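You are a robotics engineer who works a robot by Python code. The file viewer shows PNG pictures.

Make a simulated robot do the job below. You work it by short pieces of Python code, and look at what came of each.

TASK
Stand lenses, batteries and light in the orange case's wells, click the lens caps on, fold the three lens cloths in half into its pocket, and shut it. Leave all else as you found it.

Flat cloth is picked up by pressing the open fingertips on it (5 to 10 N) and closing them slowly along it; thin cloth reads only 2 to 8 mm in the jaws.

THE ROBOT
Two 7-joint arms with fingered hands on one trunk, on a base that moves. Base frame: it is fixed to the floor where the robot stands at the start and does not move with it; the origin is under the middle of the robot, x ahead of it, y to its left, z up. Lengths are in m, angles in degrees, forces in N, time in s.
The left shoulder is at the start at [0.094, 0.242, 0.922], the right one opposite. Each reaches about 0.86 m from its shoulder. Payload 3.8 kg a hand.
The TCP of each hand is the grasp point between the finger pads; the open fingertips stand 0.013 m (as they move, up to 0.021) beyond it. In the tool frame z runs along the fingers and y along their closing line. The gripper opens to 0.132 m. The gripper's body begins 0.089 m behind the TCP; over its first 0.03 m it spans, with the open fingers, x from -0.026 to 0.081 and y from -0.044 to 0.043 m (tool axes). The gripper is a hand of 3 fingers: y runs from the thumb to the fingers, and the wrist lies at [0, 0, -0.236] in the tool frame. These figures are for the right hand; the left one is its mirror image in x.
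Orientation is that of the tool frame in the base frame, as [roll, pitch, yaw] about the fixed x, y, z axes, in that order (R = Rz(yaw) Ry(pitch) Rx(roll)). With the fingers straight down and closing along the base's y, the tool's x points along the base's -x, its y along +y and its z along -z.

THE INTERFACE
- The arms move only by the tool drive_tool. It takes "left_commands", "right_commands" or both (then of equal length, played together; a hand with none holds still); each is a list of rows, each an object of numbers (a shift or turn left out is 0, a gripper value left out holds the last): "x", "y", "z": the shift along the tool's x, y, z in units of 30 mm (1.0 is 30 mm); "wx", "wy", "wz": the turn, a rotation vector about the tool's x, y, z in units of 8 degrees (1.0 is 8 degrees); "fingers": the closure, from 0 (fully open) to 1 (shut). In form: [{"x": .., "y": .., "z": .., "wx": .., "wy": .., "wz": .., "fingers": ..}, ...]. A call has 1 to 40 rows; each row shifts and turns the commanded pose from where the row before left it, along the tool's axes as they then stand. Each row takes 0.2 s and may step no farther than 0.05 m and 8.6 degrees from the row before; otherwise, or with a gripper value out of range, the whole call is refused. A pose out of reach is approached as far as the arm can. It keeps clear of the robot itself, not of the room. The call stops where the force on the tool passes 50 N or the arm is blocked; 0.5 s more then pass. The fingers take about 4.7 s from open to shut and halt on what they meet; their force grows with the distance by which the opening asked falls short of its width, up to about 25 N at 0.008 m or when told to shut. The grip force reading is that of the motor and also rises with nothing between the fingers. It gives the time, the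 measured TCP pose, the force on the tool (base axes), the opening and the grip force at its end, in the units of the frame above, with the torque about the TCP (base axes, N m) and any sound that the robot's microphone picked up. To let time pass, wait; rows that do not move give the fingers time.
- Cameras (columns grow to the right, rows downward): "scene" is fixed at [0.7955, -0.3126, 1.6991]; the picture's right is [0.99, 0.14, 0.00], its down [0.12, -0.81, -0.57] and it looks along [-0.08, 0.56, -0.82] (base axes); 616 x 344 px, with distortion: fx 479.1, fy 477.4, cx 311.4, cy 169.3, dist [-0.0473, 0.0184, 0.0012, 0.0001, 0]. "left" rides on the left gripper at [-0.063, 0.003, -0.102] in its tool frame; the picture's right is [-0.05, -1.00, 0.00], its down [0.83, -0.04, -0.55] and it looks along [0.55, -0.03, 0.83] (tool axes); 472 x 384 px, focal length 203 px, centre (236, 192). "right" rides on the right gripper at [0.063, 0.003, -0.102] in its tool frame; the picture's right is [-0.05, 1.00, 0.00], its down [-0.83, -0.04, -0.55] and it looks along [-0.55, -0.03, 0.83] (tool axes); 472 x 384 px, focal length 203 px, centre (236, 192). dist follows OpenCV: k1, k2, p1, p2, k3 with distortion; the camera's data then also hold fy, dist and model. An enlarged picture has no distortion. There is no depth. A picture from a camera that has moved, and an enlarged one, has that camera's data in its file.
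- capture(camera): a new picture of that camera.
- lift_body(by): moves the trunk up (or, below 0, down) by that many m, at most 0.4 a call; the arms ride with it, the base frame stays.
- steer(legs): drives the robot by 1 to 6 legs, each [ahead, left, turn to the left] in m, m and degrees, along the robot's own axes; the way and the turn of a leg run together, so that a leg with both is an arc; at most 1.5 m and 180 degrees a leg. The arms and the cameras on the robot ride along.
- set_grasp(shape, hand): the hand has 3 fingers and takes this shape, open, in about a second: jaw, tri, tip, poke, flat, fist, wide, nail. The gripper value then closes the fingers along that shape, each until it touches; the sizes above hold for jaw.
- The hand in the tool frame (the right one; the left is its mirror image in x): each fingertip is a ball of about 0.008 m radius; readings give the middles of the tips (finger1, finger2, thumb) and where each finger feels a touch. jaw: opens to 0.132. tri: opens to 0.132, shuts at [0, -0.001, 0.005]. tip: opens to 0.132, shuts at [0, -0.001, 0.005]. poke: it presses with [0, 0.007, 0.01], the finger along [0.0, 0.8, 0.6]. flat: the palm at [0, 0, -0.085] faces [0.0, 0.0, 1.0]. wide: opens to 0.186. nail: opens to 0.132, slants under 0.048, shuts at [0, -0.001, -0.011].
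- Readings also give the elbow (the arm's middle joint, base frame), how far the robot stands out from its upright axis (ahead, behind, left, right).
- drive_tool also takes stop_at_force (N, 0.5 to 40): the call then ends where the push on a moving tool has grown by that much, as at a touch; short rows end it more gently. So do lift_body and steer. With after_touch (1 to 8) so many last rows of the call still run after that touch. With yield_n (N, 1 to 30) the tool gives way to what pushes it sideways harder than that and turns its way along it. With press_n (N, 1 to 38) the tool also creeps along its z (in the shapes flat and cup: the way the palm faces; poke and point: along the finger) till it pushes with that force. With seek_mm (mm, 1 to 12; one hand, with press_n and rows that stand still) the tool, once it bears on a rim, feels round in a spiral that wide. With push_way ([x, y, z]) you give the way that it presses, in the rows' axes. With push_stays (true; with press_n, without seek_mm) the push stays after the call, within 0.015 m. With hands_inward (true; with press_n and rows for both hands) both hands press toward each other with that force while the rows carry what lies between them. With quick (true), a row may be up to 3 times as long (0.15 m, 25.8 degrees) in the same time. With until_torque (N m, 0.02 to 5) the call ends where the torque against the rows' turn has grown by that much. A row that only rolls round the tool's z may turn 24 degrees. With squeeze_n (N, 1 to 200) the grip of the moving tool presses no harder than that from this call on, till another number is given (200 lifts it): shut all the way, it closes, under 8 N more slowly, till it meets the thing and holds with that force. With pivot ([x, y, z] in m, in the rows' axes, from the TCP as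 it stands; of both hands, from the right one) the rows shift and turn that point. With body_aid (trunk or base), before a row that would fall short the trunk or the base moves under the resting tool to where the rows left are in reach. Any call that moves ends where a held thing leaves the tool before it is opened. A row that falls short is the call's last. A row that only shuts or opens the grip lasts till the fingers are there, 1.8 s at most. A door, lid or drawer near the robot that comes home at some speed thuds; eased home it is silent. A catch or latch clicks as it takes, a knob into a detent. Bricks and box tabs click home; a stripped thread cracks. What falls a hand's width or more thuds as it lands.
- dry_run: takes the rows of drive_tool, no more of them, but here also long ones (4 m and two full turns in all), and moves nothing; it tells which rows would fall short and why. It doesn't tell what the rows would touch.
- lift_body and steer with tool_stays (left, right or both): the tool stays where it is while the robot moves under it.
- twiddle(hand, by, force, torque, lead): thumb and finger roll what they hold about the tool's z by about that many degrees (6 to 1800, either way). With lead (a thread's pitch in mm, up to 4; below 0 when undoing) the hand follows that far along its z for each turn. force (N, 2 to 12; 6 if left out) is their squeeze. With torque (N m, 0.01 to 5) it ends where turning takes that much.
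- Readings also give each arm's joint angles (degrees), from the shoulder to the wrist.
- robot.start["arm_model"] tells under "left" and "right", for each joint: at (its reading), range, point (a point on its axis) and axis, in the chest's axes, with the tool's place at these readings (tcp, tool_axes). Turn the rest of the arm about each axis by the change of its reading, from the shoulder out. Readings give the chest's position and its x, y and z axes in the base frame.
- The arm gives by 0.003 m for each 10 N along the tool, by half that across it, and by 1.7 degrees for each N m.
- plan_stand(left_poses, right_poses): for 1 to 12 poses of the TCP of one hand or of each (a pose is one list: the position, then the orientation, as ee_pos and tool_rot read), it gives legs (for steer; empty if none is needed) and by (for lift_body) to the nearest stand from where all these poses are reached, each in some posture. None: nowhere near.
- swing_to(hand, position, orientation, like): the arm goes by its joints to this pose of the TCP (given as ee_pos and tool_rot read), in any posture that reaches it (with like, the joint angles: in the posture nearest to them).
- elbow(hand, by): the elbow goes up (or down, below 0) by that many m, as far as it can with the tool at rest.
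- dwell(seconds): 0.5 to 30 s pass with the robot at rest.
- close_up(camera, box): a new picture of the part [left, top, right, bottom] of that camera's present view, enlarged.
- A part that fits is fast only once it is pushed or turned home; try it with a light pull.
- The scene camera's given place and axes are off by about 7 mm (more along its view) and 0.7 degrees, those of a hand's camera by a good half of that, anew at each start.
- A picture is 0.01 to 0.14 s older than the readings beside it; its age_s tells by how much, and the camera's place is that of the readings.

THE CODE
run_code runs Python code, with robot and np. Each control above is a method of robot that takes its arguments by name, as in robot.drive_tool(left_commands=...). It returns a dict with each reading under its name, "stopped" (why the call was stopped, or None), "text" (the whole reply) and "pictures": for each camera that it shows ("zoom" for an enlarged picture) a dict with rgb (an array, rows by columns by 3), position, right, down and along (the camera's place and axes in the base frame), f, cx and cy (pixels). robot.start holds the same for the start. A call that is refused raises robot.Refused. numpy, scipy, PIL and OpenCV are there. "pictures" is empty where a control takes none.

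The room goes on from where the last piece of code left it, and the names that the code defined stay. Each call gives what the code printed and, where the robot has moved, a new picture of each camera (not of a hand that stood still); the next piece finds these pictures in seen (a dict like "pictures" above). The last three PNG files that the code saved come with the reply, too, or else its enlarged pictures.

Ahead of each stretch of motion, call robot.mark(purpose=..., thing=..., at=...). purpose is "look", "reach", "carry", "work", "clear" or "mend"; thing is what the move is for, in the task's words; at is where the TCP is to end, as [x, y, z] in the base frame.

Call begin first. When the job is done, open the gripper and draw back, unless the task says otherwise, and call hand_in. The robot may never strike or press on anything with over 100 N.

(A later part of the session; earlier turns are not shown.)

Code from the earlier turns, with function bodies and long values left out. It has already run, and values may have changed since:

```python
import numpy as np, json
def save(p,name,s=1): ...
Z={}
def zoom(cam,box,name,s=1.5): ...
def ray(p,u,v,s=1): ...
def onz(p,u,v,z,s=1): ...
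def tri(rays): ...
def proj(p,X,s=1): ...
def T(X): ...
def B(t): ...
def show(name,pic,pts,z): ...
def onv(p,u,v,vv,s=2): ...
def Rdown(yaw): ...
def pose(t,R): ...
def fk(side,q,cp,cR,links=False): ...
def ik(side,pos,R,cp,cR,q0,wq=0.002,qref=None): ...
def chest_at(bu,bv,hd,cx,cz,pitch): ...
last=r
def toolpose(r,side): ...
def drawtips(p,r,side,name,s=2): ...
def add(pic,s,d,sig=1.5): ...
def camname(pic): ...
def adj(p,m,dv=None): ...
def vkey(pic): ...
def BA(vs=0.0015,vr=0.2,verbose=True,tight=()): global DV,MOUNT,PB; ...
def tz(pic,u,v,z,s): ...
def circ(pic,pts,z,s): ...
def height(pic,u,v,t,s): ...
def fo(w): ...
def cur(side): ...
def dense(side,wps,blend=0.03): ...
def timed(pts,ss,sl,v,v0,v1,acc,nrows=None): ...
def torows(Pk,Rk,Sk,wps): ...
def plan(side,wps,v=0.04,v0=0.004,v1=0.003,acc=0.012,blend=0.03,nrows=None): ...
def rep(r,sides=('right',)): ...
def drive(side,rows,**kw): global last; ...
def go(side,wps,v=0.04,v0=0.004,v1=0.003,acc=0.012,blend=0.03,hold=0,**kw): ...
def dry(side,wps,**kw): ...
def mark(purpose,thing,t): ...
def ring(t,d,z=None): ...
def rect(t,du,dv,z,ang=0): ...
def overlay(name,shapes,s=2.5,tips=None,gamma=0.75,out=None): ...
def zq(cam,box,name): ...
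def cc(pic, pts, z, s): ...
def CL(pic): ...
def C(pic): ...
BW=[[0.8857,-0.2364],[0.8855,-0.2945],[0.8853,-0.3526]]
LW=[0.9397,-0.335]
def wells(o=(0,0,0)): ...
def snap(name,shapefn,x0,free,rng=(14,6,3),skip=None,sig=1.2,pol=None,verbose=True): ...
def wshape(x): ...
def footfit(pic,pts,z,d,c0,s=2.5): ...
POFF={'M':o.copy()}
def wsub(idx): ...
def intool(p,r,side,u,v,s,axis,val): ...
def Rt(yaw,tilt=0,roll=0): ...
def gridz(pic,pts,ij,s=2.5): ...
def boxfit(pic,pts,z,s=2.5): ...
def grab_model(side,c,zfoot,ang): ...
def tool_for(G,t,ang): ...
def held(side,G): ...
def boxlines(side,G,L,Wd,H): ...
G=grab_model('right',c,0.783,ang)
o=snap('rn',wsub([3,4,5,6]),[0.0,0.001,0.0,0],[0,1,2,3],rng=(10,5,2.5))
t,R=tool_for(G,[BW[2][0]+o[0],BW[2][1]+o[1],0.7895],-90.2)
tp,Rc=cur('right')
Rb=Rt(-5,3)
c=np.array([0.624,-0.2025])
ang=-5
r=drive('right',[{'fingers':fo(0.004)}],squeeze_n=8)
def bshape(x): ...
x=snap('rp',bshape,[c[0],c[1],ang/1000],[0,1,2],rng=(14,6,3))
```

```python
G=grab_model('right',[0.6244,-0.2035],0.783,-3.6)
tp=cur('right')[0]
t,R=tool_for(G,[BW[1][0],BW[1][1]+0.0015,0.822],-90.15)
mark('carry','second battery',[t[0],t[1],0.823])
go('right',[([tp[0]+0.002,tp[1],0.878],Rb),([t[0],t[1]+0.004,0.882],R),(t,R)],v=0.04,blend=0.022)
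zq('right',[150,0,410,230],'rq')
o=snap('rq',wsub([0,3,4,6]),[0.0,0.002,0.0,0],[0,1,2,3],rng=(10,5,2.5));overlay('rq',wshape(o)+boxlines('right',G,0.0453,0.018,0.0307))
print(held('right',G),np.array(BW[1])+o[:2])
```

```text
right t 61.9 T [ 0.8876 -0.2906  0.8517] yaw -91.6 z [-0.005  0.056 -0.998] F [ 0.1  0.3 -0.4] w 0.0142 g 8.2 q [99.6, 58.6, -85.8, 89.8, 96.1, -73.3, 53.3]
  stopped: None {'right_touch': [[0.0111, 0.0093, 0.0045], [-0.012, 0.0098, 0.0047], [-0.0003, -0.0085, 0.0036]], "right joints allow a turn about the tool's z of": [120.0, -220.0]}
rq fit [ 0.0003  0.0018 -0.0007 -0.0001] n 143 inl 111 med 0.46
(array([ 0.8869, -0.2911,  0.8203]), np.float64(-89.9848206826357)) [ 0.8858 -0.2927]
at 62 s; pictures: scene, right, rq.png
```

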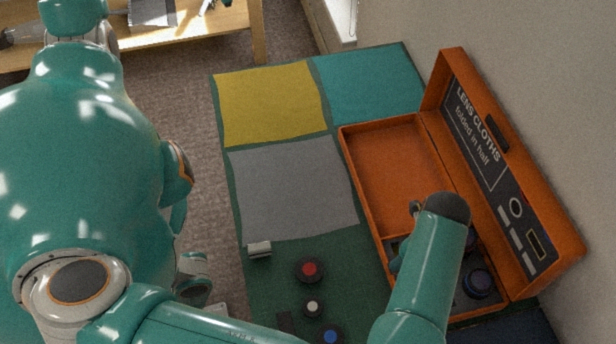

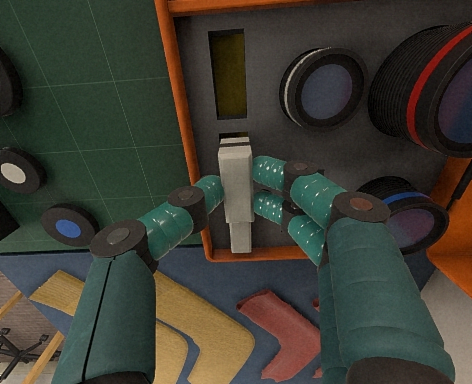

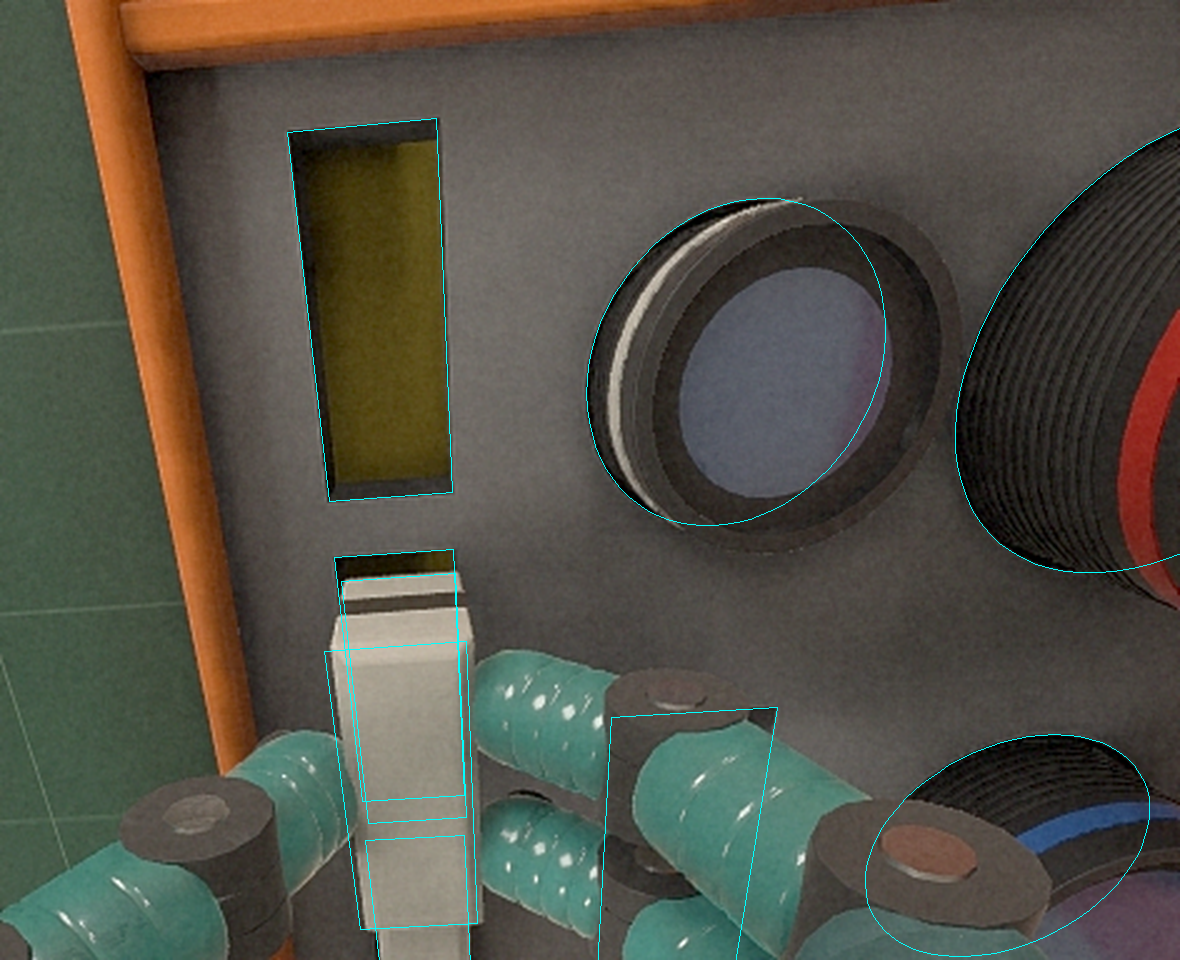

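```python
POFF['w2']=o.copy()
t,R=tool_for(G,[BW[1][0]+o[0]-0.0005,BW[1][1]+o[1],0.7895],-90.2)
tp=cur('right')[0]
r=go('right',[([t[0],t[1],tp[2]-0.005],R),(t,R)],v=0.006,v0=0.003,v1=0.002,blend=0.002,stop_at_force=3)
h=held('right',G);print(h)
if h[0][2]<0.797:
    tp,Rc=cur('right')
    mark('clear','second battery',[tp[0],tp[1],0.86])
    drive('right',[{'fingers':fo(0.023)}])
    mark('reach','third battery',[0.619,-0.163,0.8145])
    Rb=Rt(-6,3)
    go('right',[([tp[0],tp[1],0.868],Rc,fo(0.023)),([0.619,-0.163,0.868],Rb,fo(0.028)),([0.619,-0.163,0.838],Rb)],v=0.04,blend=0.025)
    zq('right',[170,100,310,230],'rr')
    x=snap('rr',bshape,[0.619,-0.163,-6/1000],[0,1,2],rng=(20,8,3))
    overlay('rr',bshape(x)+[rect(x[:2],0.0453,0.018,0.783,x[2]*1000)],tips='right')
```

```text
right t 63.5 T [ 0.8857 -0.293   0.8213] yaw -91.6 z [ 0.001  0.045 -0.999] F [-0.3 -0.7  0.5] w 0.0142 g 7.8 q [97.6, 57.3, -88.1, 89.3, 93.8, -70.0, 54.0]
  stopped: None {'right_touch': [[0.011, 0.0098, 0.0047], [-0.012, 0.0098, 0.0047], [-0.0003, -0.0091, 0.004]], "right joints allow a turn about the tool's z of": [120.0, -220.0]}
(array([ 0.8853, -0.2938,  0.7899]), np.float64(-90.00503946310158))
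right t 64.8 T [ 0.8863 -0.293   0.8212] yaw -91.6 z [ 0.003  0.045 -0.999] F [ 1.9 -0.3  0.7] w 0.0223 g 0.1 q [97.6, 57.3, -88.1, 89.3, 93.8, -70.0, 53.9]
  stopped: None {'left_mean force': [0.04, 0.04, -0.11], 'right_mean force': [0.79, -0.18, 0.76], 'right_touch': [None, None, [-0.0002, -0.0288, 0.002]], "right joints allow a turn about the tool's z of": [120.0, -220.0]}
right t 68.6 T [ 0.6182 -0.1622  0.8382] yaw -6.0 z [-0.055  0.011 -0.998] F [ 0.3 -0.   0.2] w 0.0271 g 0.0 q [102.9, 44.0, -90.1, 134.8, 81.6, -74.5, 29.4]
  stopped: None {"right joints allow a turn about the tool's z of": [140.0, -200.0]}
rr fit [ 0.6185 -0.1593 -0.002 ] n 43 inl 42 med 0.15
at 69 s; pictures: scene, right, rr.png
```

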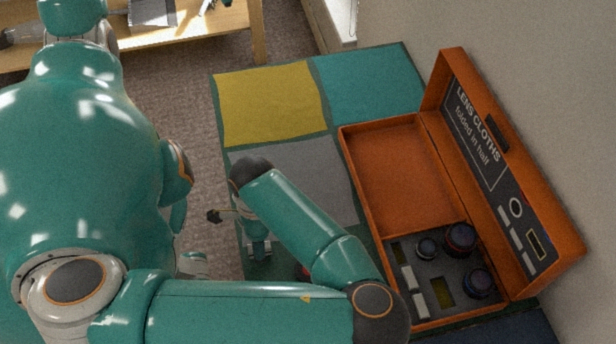

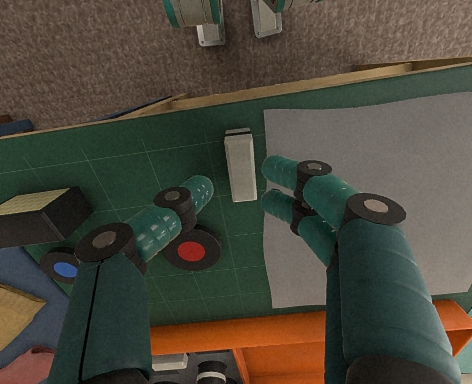

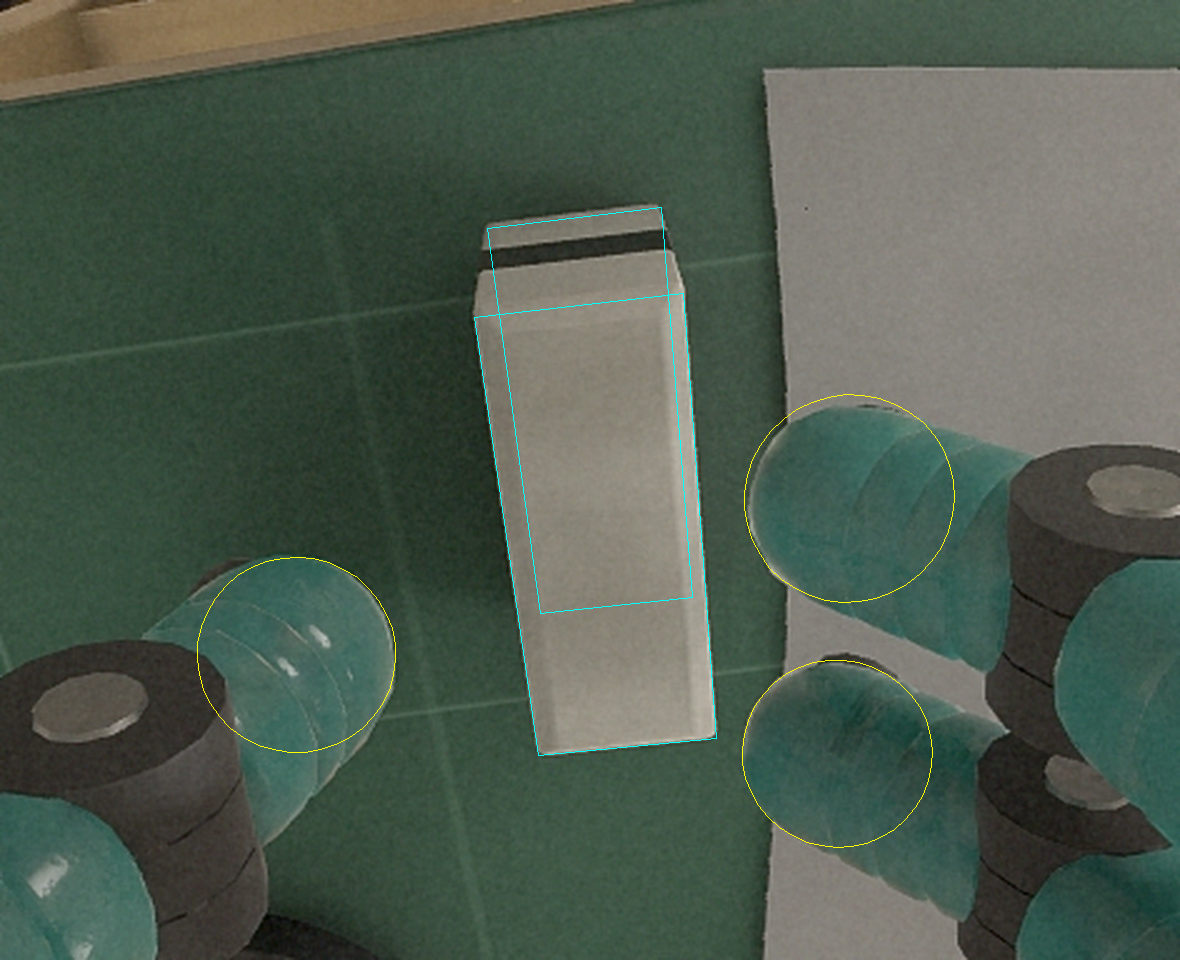

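```python
c=x[:2].copy();ang=x[2]*1000
Rb=Rt(ang-1,3)
go('right',[([c[0],c[1]+0.0005,0.830],Rb),([c[0],c[1]+0.0005,0.8145],Rb)],v=0.008,v1=0.003,blend=0.004)
r=drive('right',[{'fingers':fo(0.004)}],squeeze_n=8)
assert all(x is not None for x in r['right_touch'])
zq('right',[170,110,310,240],'rs')
x=snap('rs',bshape,[c[0],c[1],ang/1000],[0,1,2],rng=(14,6,3))
overlay('rs',bshape(x)+[rect(x[:2],0.0453,0.018,0.783,x[2]*1000)],tips='right')
G=grab_model('right',[x[0]-0.0003,x[1]],0.783,x[2]*1000)
tp=cur('right')[0]
t,R=tool_for(G,[BW[0][0]-0.0005,BW[0][1]+0.0005,0.824],-90.15)
mark('carry','third battery',[t[0],t[1],0.823])
go('right',[([tp[0]+0.002,tp[1],0.878],Rb),([t[0],t[1]+0.002,0.884],R),(t,R)],v=0.04,blend=0.022)
zq('right',[150,40,410,250],'rt')
overlay('rt',wshape(o)+boxlines('right',G,0.0453,0.018,0.0307))
print(held('right',G),np.array(BW[0])+o[:2])
```

```text
right t 69.8 T [ 0.6189 -0.1589  0.8151] yaw -3.3 z [-0.051 -0.004 -0.999] F [ 0.1 -0.1  0.4] w 0.0271 g 0.0 q [100.9, 41.4, -92.5, 132.7, 78.0, -74.3, 27.4]
  stopped: None {"right joints allow a turn about the tool's z of": [150.0, -200.0]}
right t 71.2 T [ 0.6189 -0.1589  0.815 ] yaw -3.3 z [-0.051 -0.002 -0.999] F [ 0.1 -0.   0.1] w 0.0142 g 8.0 q [100.9, 41.4, -92.5, 132.7, 78.0, -74.3, 27.4]
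  stopped: None {'left_mean force': [-0.08, -0.04, 0.0], 'right_mean force': [0.05, -0.13, 0.38], 'right_touch': [[0.0113, 0.0093, 0.005], [-0.0114, 0.0099, 0.0044], [0.0004, -0.0089, 0.0038]], "right joints allow a turn about the tool's z of": [150.0, -200.0]}
rs fit [ 0.6192 -0.1589 -0.0018] n 35 inl 30 med 0.39
right t 74.9 T [ 0.8859 -0.235   0.8553] yaw -91.6 z [-0.004  0.054 -0.999] F [ 0.1 -0.  -0.2] w 0.0142 g 8.3 q [102.5, 51.4, -87.2, 88.0, 96.3, -73.3, 59.0]
  stopped: None {'right_touch': [[0.0114, 0.0092, 0.0044], [-0.0121, 0.0103, 0.005], [0.0, -0.0088, 0.0036]], "right joints allow a turn about the tool's z of": [110.0, -230.0]}
(array([ 0.8859, -0.2349,  0.8233]), np.float64(-90.06038682814167)) [ 0.886  -0.2346]
at 75 s; pictures: scene, right, rs.png, rt.png
```

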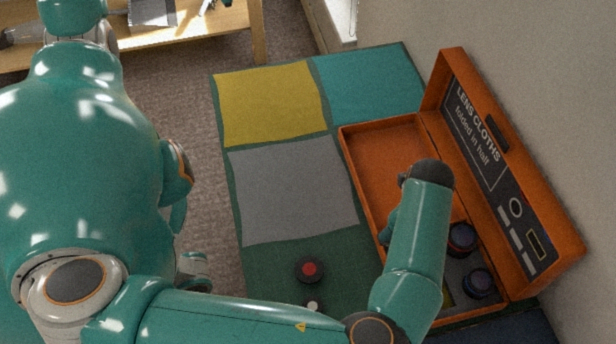

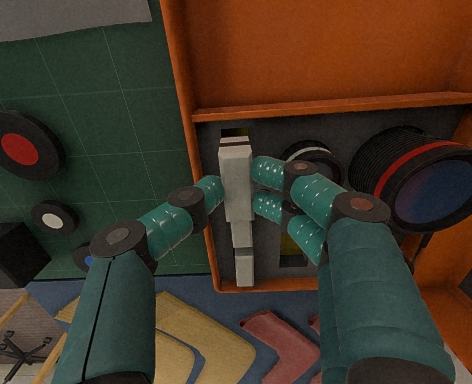

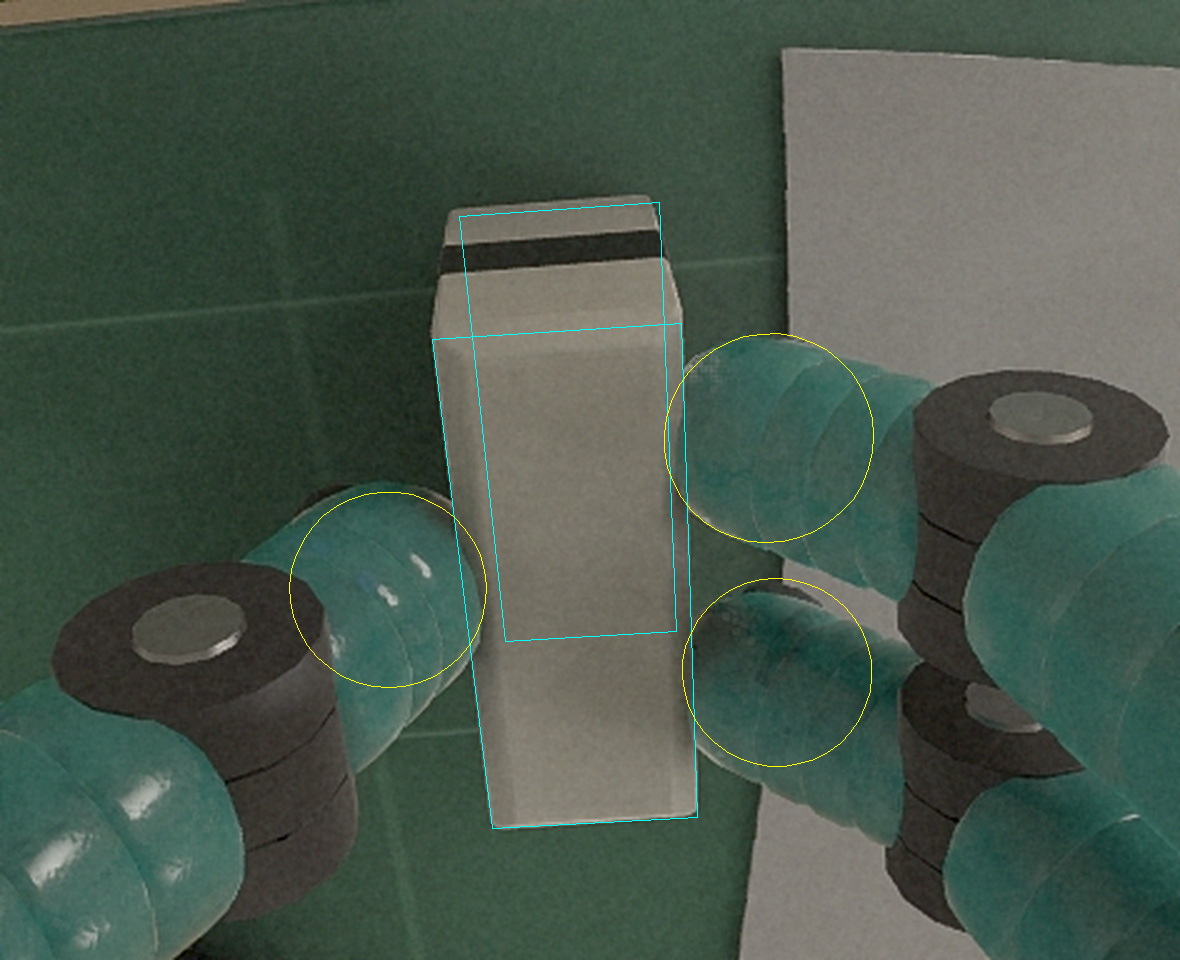

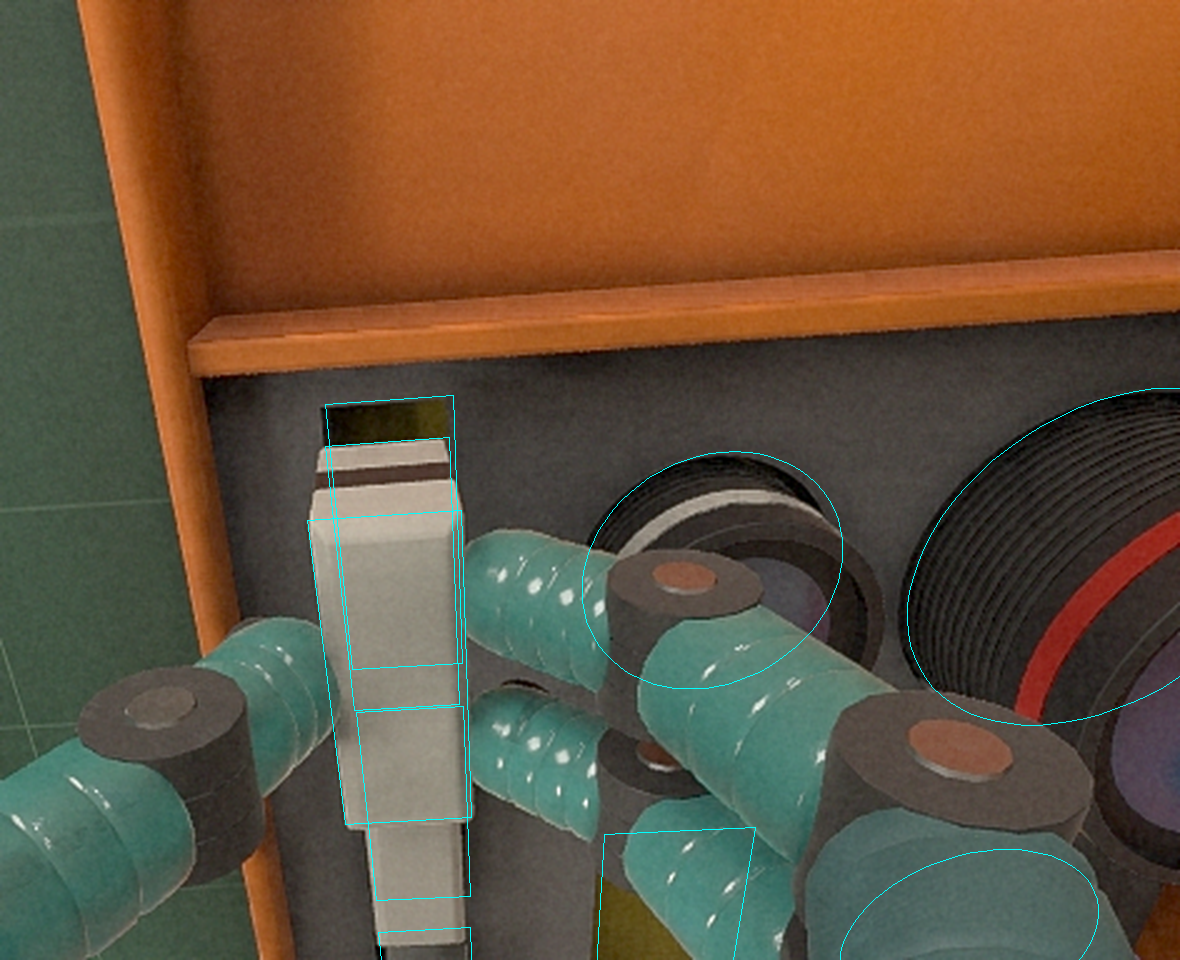

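```python
t,R=tool_for(G,[0.8858,-0.235,0.7915],-90.2)
tp=cur('right')[0]
r=go('right',[([t[0],t[1],tp[2]-0.005],R),(t,R)],v=0.006,v0=0.003,v1=0.002,blend=0.002,stop_at_force=3)
h=held('right',G);print(h)
if h[0][2]<0.799:
    tp,Rc=cur('right')
    mark('clear','third battery',[tp[0],tp[1],0.86])
    drive('right',[{'fingers':fo(0.021)}])
    for tilt,roll in ((0,0),(0,6),(0,-6),(6,0)):
        Rb=Rt(-90,tilt,roll);print(tilt,roll,T(Rb[:,2]))
        dry('right',[([tp[0],tp[1],0.868],Rc),([0.637,-0.332,0.868],Rb),([0.637,-0.332,0.818],Rb),([0.637,-0.332,0.88],Rb)])
```

```text
right t 76.8 T [ 0.8857 -0.2355  0.8316] yaw -91.5 z [-0.     0.052 -0.999] F [-0.3  0.3  0. ] w 0.0142 g 8.0 q [100.2, 50.3, -87.7, 87.2, 94.2, -71.4, 59.1]
  stopped: stopped in row 6 (right hand): the force on the tool changed by as much as was asked; the commanded pose now lies on the row's line, as far along as the tool got {'right_touch': [[0.011, 0.0091, 0.0051], [-0.0124, 0.0088, 0.0047], [0.0003, -0.0085, 0.0036]], "right joints allow a turn about the tool's z of": [110.0, -230.0], 'stopped in row 6 (right hand)': "the force on the tool changed by as much as was asked; the commanded pose now lies on the row's line, as far along as the tool got"}
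(array([ 0.8858, -0.2354,  0.7996]), np.float64(-89.97052204308729))
at 77 s; pictures: scene, right
```

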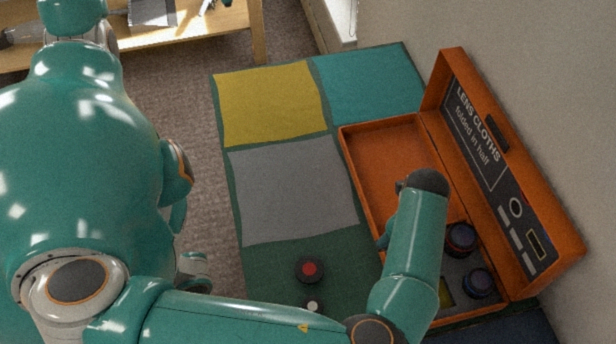

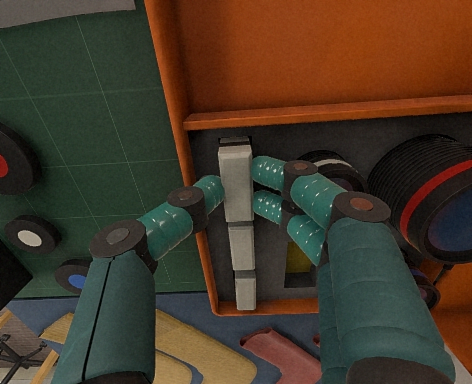

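```python
zq('right',[185,105,355,245],'ru')
overlay('ru',[rect(np.array(BW[0])+[-0.0006,0.0013],0.0205,0.0487,0.807)],tips=None)
zq('scene',[370,200,470,310],'sb');save(Z['sb'],'sb.png',2)
print(last['right_wrist_torque'],last['right_contact_force'])
```

```text
[-0.02, -0.03, 0.01] [-0.4, 0.2, 0.0]
at 77 s; pictures: ru.png, sb.png
```

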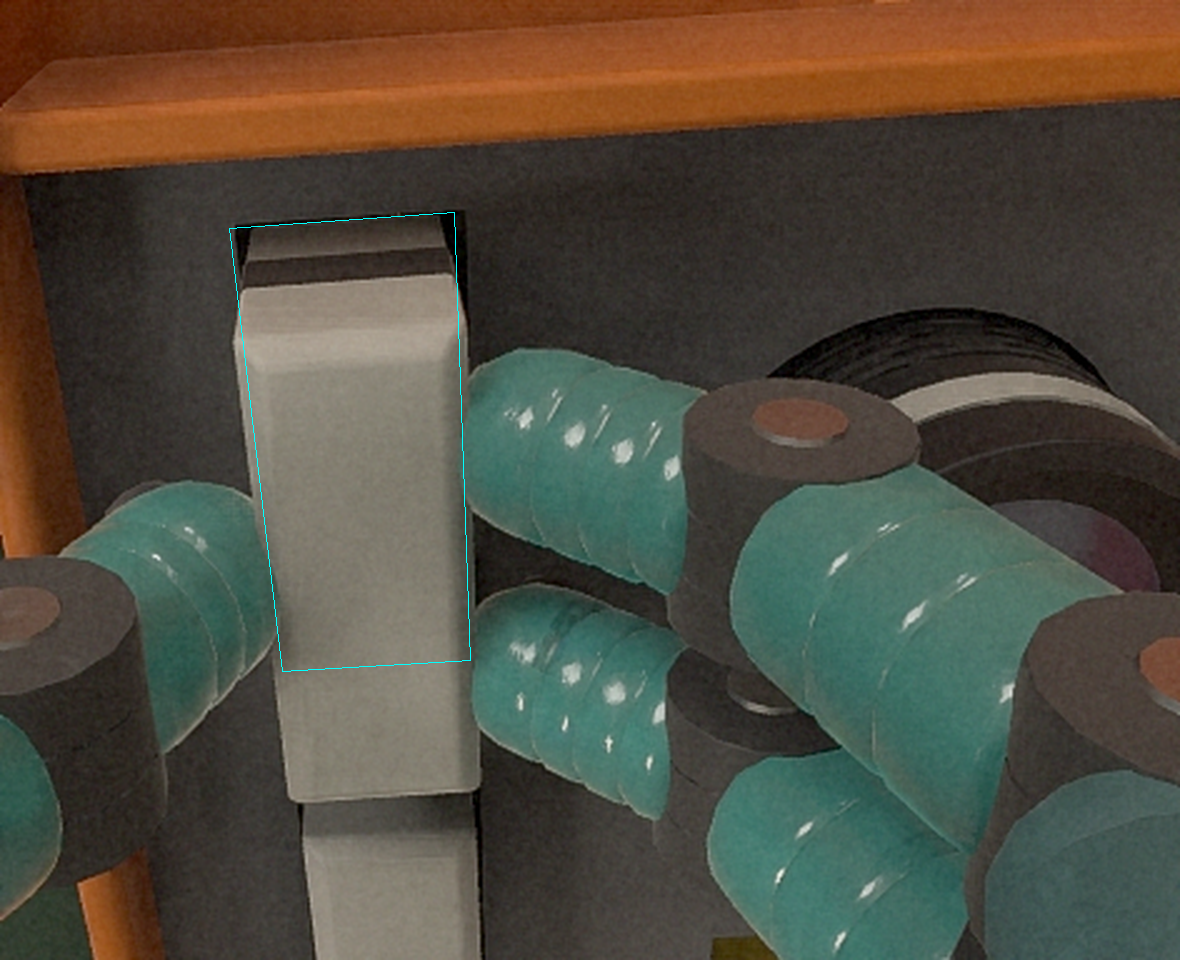

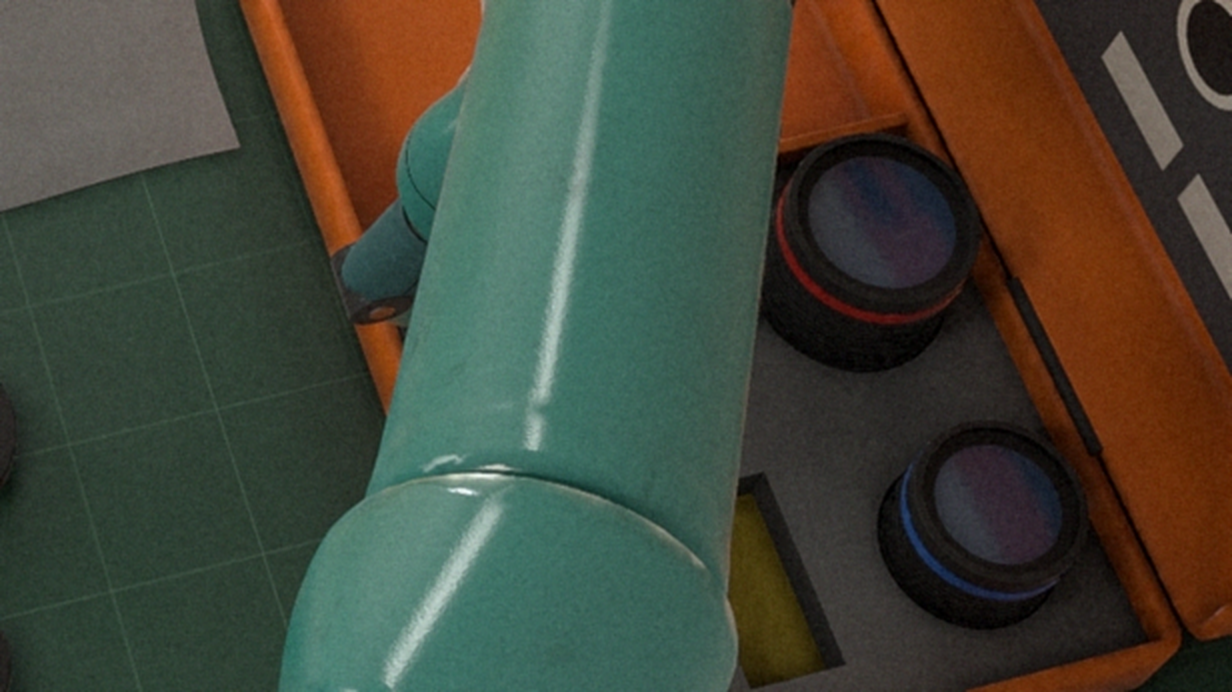

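```python
tp,Rc=cur('right')
mark('clear','third battery',[tp[0],tp[1],0.86])
drive('right',[{'fingers':fo(0.022)}])
for tilt,roll in ((0,0),(0,6),(0,-6),(6,0)):
    Rb=Rt(-90,tilt,roll);print(tilt,roll,T(Rb[:,2]))
    dry('right',[([tp[0],tp[1],0.868],Rc),([0.637,-0.332,0.868],Rb),([0.637,-0.332,0.818],Rb),([0.637,-0.332,0.88],Rb)])
```

```text
right t 78.1 T [ 0.8849 -0.235   0.8316] yaw -91.5 z [-0.002  0.054 -0.999] F [-1.  -0.1  0.7] w 0.0211 g 0.1 q [100.2, 50.3, -87.7, 87.2, 94.3, -71.4, 59.1]
  stopped: None {'left_mean force': [0.0, -0.1, -0.29], 'right_mean force': [-0.39, -0.16, 0.41], 'right_touch': [None, [-0.012, 0.0358, -0.0007], None], "right joints allow a turn about the tool's z of": [110.0, -230.0]}
0 0 [ 0.  0. -1.]
12 right hand would fall short: row 9 (row 9: joint 4 at its end (1 is at the shoulder); short by 0.024 m and 0.0 degrees; another posture of the arm reaches the last pose; with body_aid the robot looks for a place from which the rows are in reach)
right fingertips at the last pose, as now bent (base frame): [[0.727, -0.053, 0.876], [0.737, -0.075, 0.876], [0.696, -0.078, 0.877]]
0 6 [-0.1045 -0.     -0.9945]
12 every row is in reach
right fingertips at the last pose, as now bent (base frame): [[0.726, -0.053, 0.874], [0.736, -0.075, 0.874], [0.696, -0.078, 0.879]]
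0 -6 [ 0.1045  0.     -0.9945]
12 right hand would fall short: row 8, 9 (row 8: joint 4 at its end (1 is at the shoulder); short by 0.014 m and 0.0 degrees; the last pose is in reach with the trunk moved by -0.2 m; with body_aid the robot looks for a place from which the rows are in reach)
right fingertips at the last pose, as now bent (base frame): [[0.727, -0.053, 0.878], [0.737, -0.075, 0.878], [0.697, -0.078, 0.875]]
6 0 [ 0.      0.1045 -0.9945]
12 right hand would fall short: row 9 (row 9: joint 4 at its end (1 is at the shoulder); short by 0.021 m and 0.0 degrees; another posture of the arm reaches the last pose; with body_aid the robot looks for a place from which the rows are in reach)
right fingertips at the last pose, as now bent (base frame): [[0.727, -0.053, 0.877], [0.737, -0.075, 0.875], [0.696, -0.078, 0.877]]
at 78 s; pictures: scene, right
```

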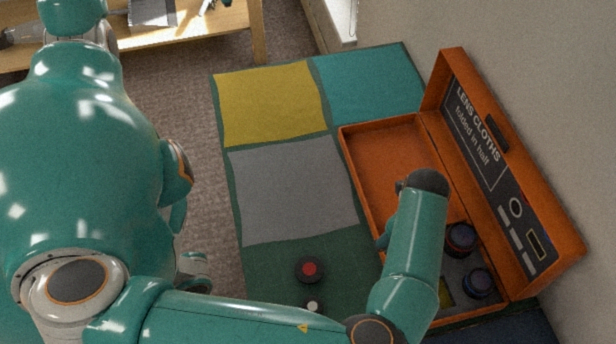

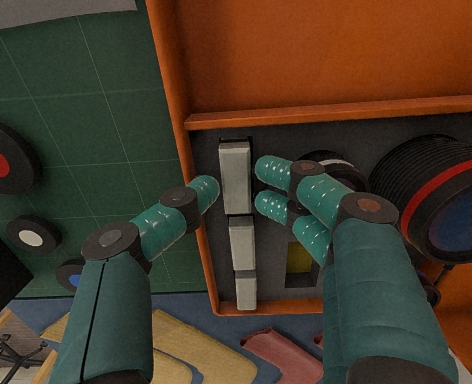

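```python
mark('reach','light',[0.637,-0.3335,0.82])
Rb=Rt(-0.5,7)
wps=[([tp[0]-0.001,tp[1],0.872],Rc,fo(0.022)),([0.637,-0.3335,0.872],Rb,fo(0.072)),([0.637,-0.3335,0.85],Rb)]
rows,_=plan('right',wps,v=0.04,blend=0.025)
d=robot.dry_run(right_commands=rows);print(d['text'])
if 'every row' in d['text']:
    drive('right',rows)
    zq('right',[140,90,340,250],'rv')
    def lshape(x): return [rect(x[:2],0.027,0.059,0.8215,x[2]*1000)]
    overlay('rv',lshape([0.637,-0.3335,-0.0005])+[rect([0.637,-0.3335],0.027,0.059,0.783,-0.5)],tips='right',gamma=0.6)
    zq('scene',[375,225,455,335],'sa');save(Z['sa'],'sa.png',1.5)
```

```text
every row is in reach
right fingertips at the last pose, as now bent (base frame): [[0.697, -0.06, 0.848], [0.719, -0.051, 0.845], [0.722, -0.091, 0.847]]
right t 81.9 T [ 0.6369 -0.3332  0.8515] yaw -0.7 z [-0.122 -0.007 -0.993] F [-0.2 -0.  -0.1] w 0.072 g 0.1 q [93.0, 81.1, -87.0, 141.5, 87.5, -73.9, -8.8]
  stopped: None {"right joints allow a turn about the tool's z of": [180.0, -160.0]}
at 82 s; pictures: scene, right, rv.png, sa.png
```

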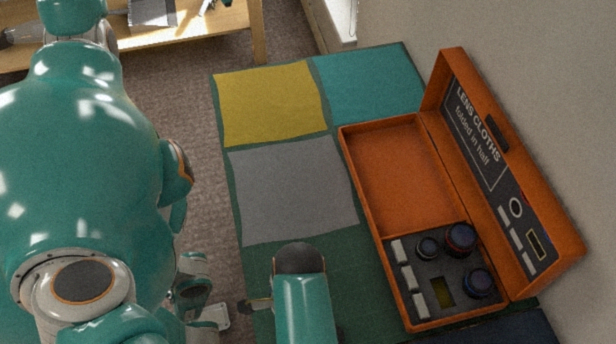

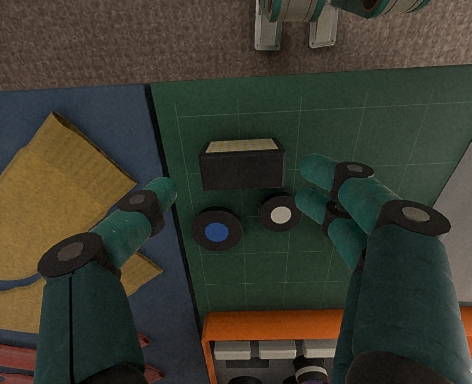

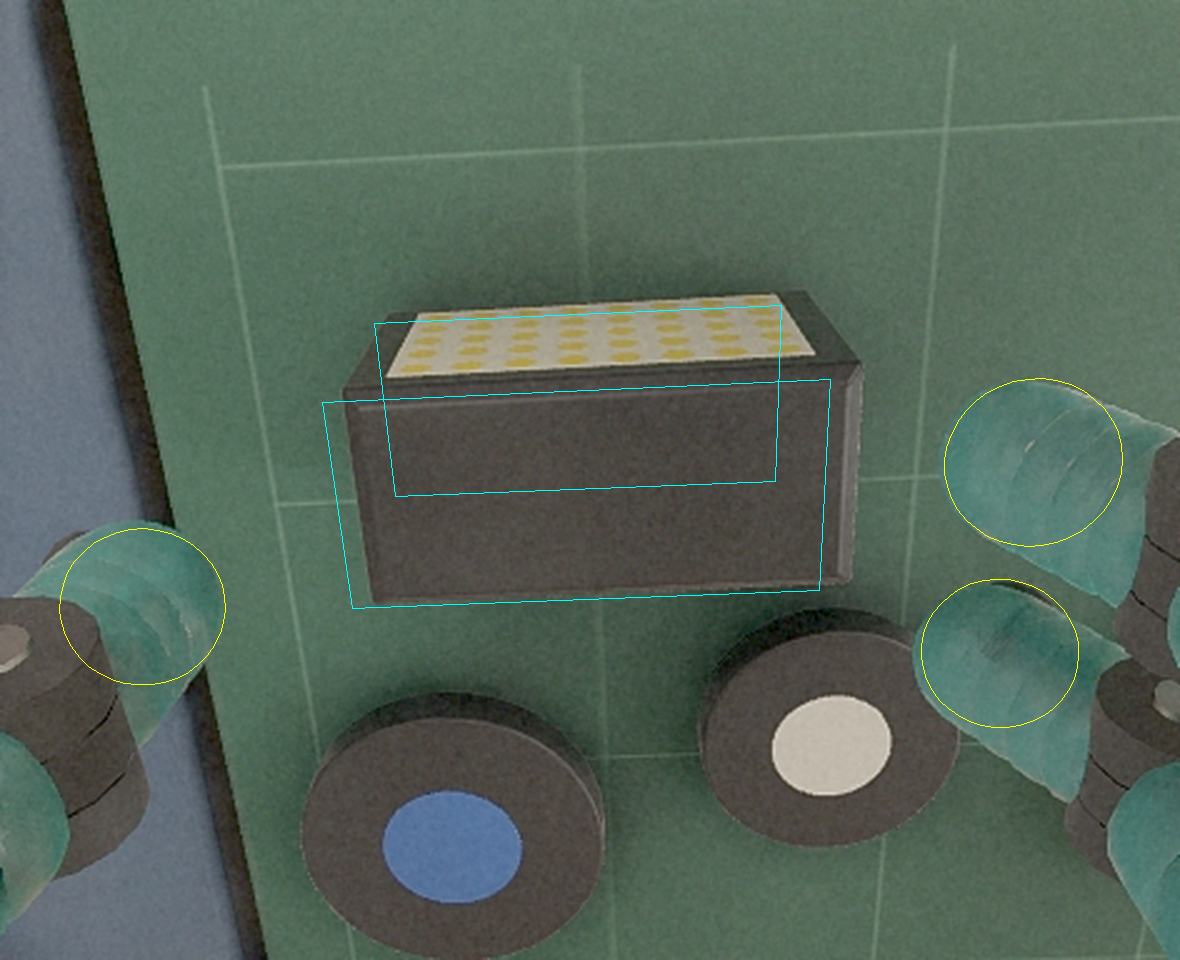

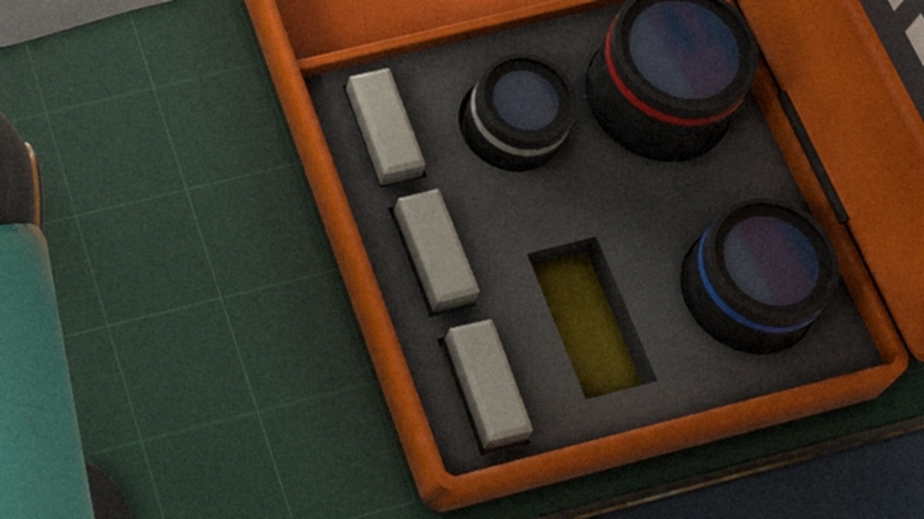

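```python
g=gridz('rv',[(581,149),(944,129),(218,167),(276,504),(916,478),(607,757)],[(0,0),(0,1),(0,-1),(1,-1),(1,1),(2,0)])
ztab=g[2]
c,ang=boxfit('rv',[(343,390),(863,363),(853,583),(371,603)],ztab+0.0375)
print(tz('rv',388,316,ztab,2.5),tz('rv',807,291,ztab,2.5))
zq('right',[185,180,310,260],'rw');overlay('rw',[],gamma=0.5)
```

```text
grid [ 0.6012 -0.3319  0.7818 -0.0066] [-2.3  0.   2.1  0.7  0.8  1.   0.4 -0.4  0.4 -2.  -1.9  0.5]
[ 0.6367 -0.3303] len 0.0283 wid 0.0614 ang -0.1
[ 0.6225 -0.3609  0.7818] [ 0.6222 -0.3     0.7818]
at 82 s; pictures: rw.png
```

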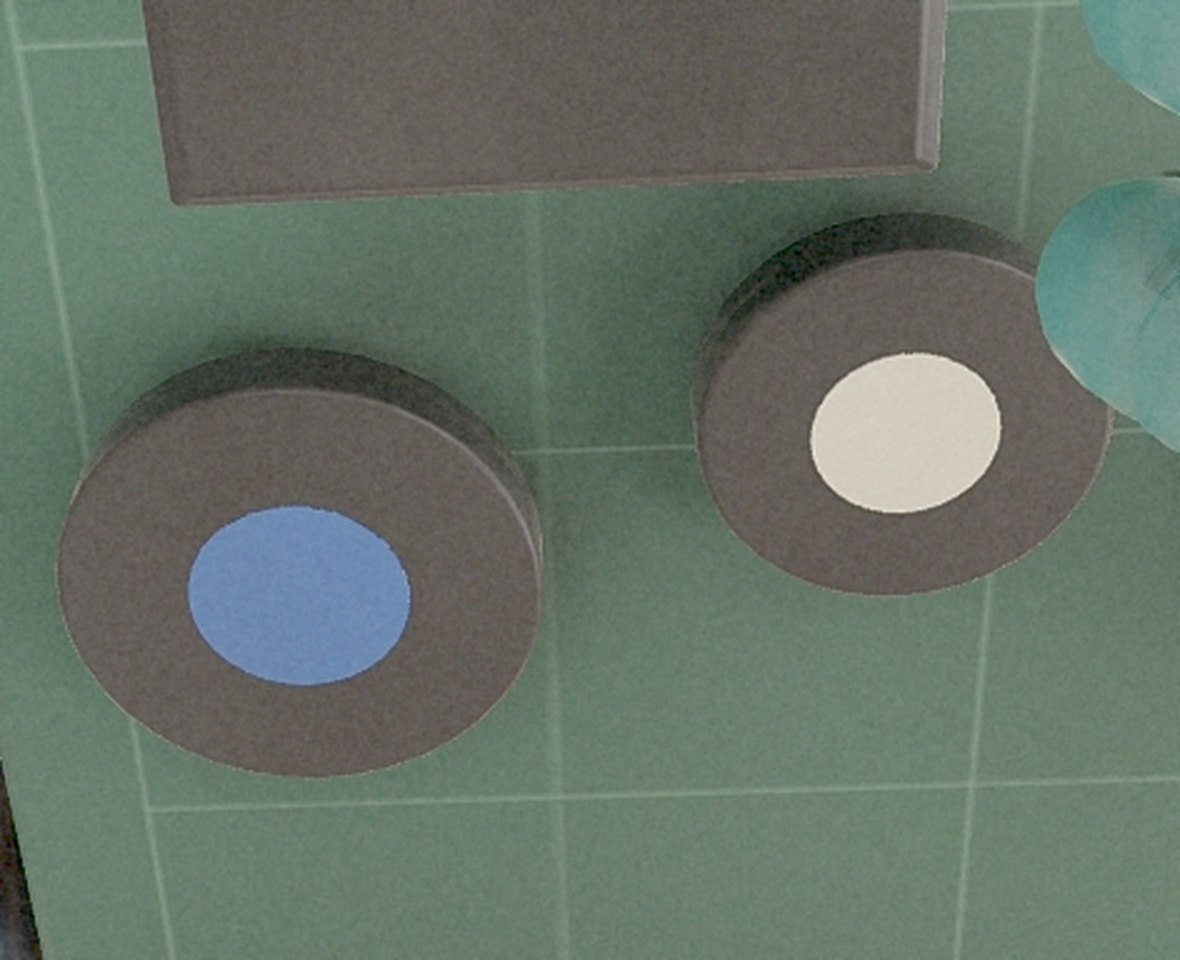

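```python
Rb=Rt(-0.2,7)
go('right',[([0.6367,-0.3300,0.84],Rb),([0.6367,-0.3300,0.8205],Rb)],v=0.01,v1=0.003,blend=0.004)
r=drive('right',[{'fingers':fo(0.047)}],squeeze_n=10)
zq('right',[160,110,320,240],'rx')
def lshape(x): return [rect(x[:2],0.0277,0.0602,0.8215,x[2]*1000)]
x=snap('rx',lshape,[0.636,-0.3304,0],[0,1,2],rng=(10,5,3))
overlay('rx',lshape(x)+[rect(x[:2],0.0277,0.0602,0.7825,x[2]*1000)],tips='right',gamma=0.6)
```

```text
right t 83.1 T [ 0.6365 -0.3297  0.8193] yaw -0.2 z [-0.129  0.    -0.992] F [-0.  -0.1 -0.2] w 0.072 g 0.1 q [90.0, 78.1, -90.4, 139.3, 82.1, -70.8, -8.4]
  stopped: None {"right joints allow a turn about the tool's z of": [180.0, -160.0]}
right t 84.1 T [ 0.6365 -0.3299  0.8194] yaw -0.2 z [-0.127  0.002 -0.992] F [ 0.2 -0.1 -0.4] w 0.0552 g 10.4 q [90.0, 78.1, -90.4, 139.3, 82.1, -70.8, -8.4]
  stopped: None {'left_mean force': [-0.02, 0.05, -0.3], 'right_mean force': [0.17, 0.06, -0.21], 'right_touch': [[0.0123, 0.03, 0.0051], [-0.0108, 0.0307, 0.0043], [-0.0003, -0.0299, 0.004]], "right joints allow a turn about the tool's z of": [180.0, -160.0]}
rx fit [ 0.6367 -0.3305 -0.0004] n 35 inl 25 med 0.47
at 84 s; pictures: scene, right, rx.png
```

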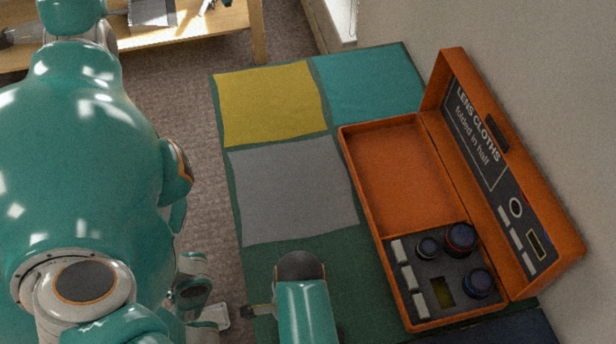

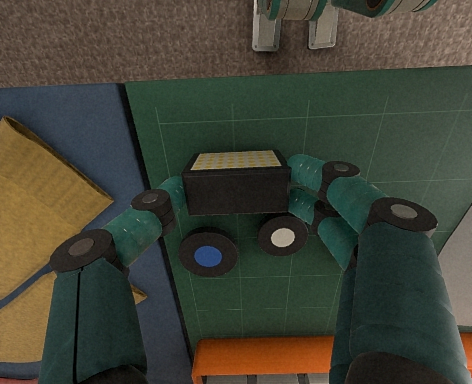

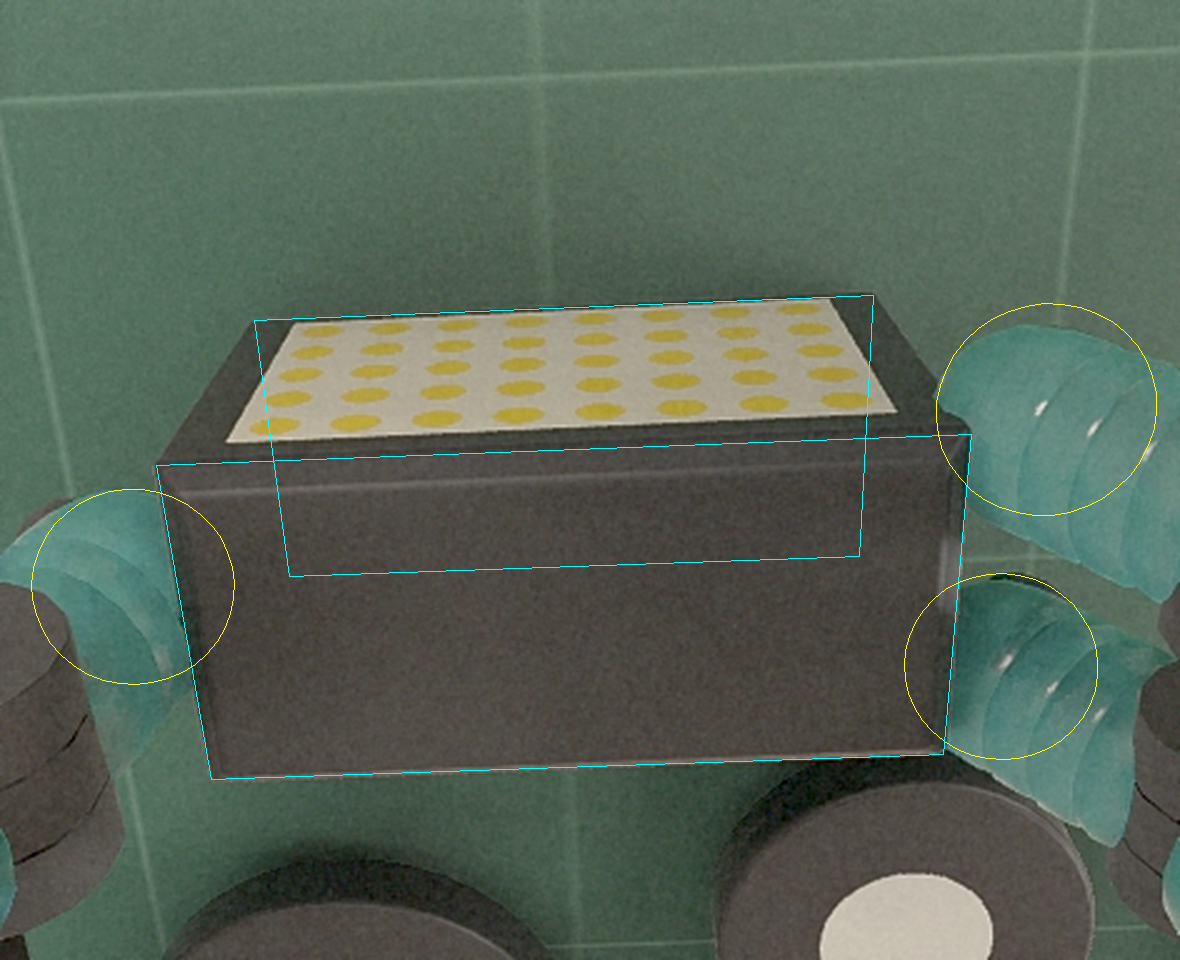

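```python
G=grab_model('right',x[:2],0.7825,x[2]*1000)
tp=cur('right')[0]
t,R=tool_for(G,[LW[0],LW[1]+0.003,0.822],-0.15)
mark('carry','light',[t[0],t[1],0.829])
go('right',[([tp[0]+0.004,tp[1],0.888],Rb),([t[0]+0.002,t[1],0.89],R),(t,R)],v=0.04,blend=0.022)
zq('right',[130,20,400,240],'ry')
o=snap('ry',wsub([6]),[0.0,0.003,0.0,0],[0,1],rng=(8,4,2.5));overlay('ry',wshape(o)+boxlines('right',G,0.0277,0.0602,0.039),gamma=0.6)
print(held('right',G),np.array(LW)+o[:2])
```

```text
right t 87.1 T [ 0.9402 -0.3309  0.86  ] yaw -0.1 z [-0.127  0.005 -0.992] F [ 0.5  0.  -0.7] w 0.0547 g 9.8 q [100.2, 49.6, -85.0, 62.7, 101.9, -84.6, -56.6]
  stopped: None {'right_touch': [[0.0127, 0.0303, 0.0044], [-0.0111, 0.0305, 0.0057], [0.0003, -0.0298, 0.0042]], "right joints allow a turn about the tool's z of": [230.0, -110.0]}
ry fit [0.     0.0039 0.     0.    ] n 38 inl 27 med 0.5
(array([ 0.9405, -0.3314,  0.8231]), np.float64(-0.3439235004167589)) [ 0.9397 -0.3311]
at 87 s; pictures: scene, right, ry.png
```

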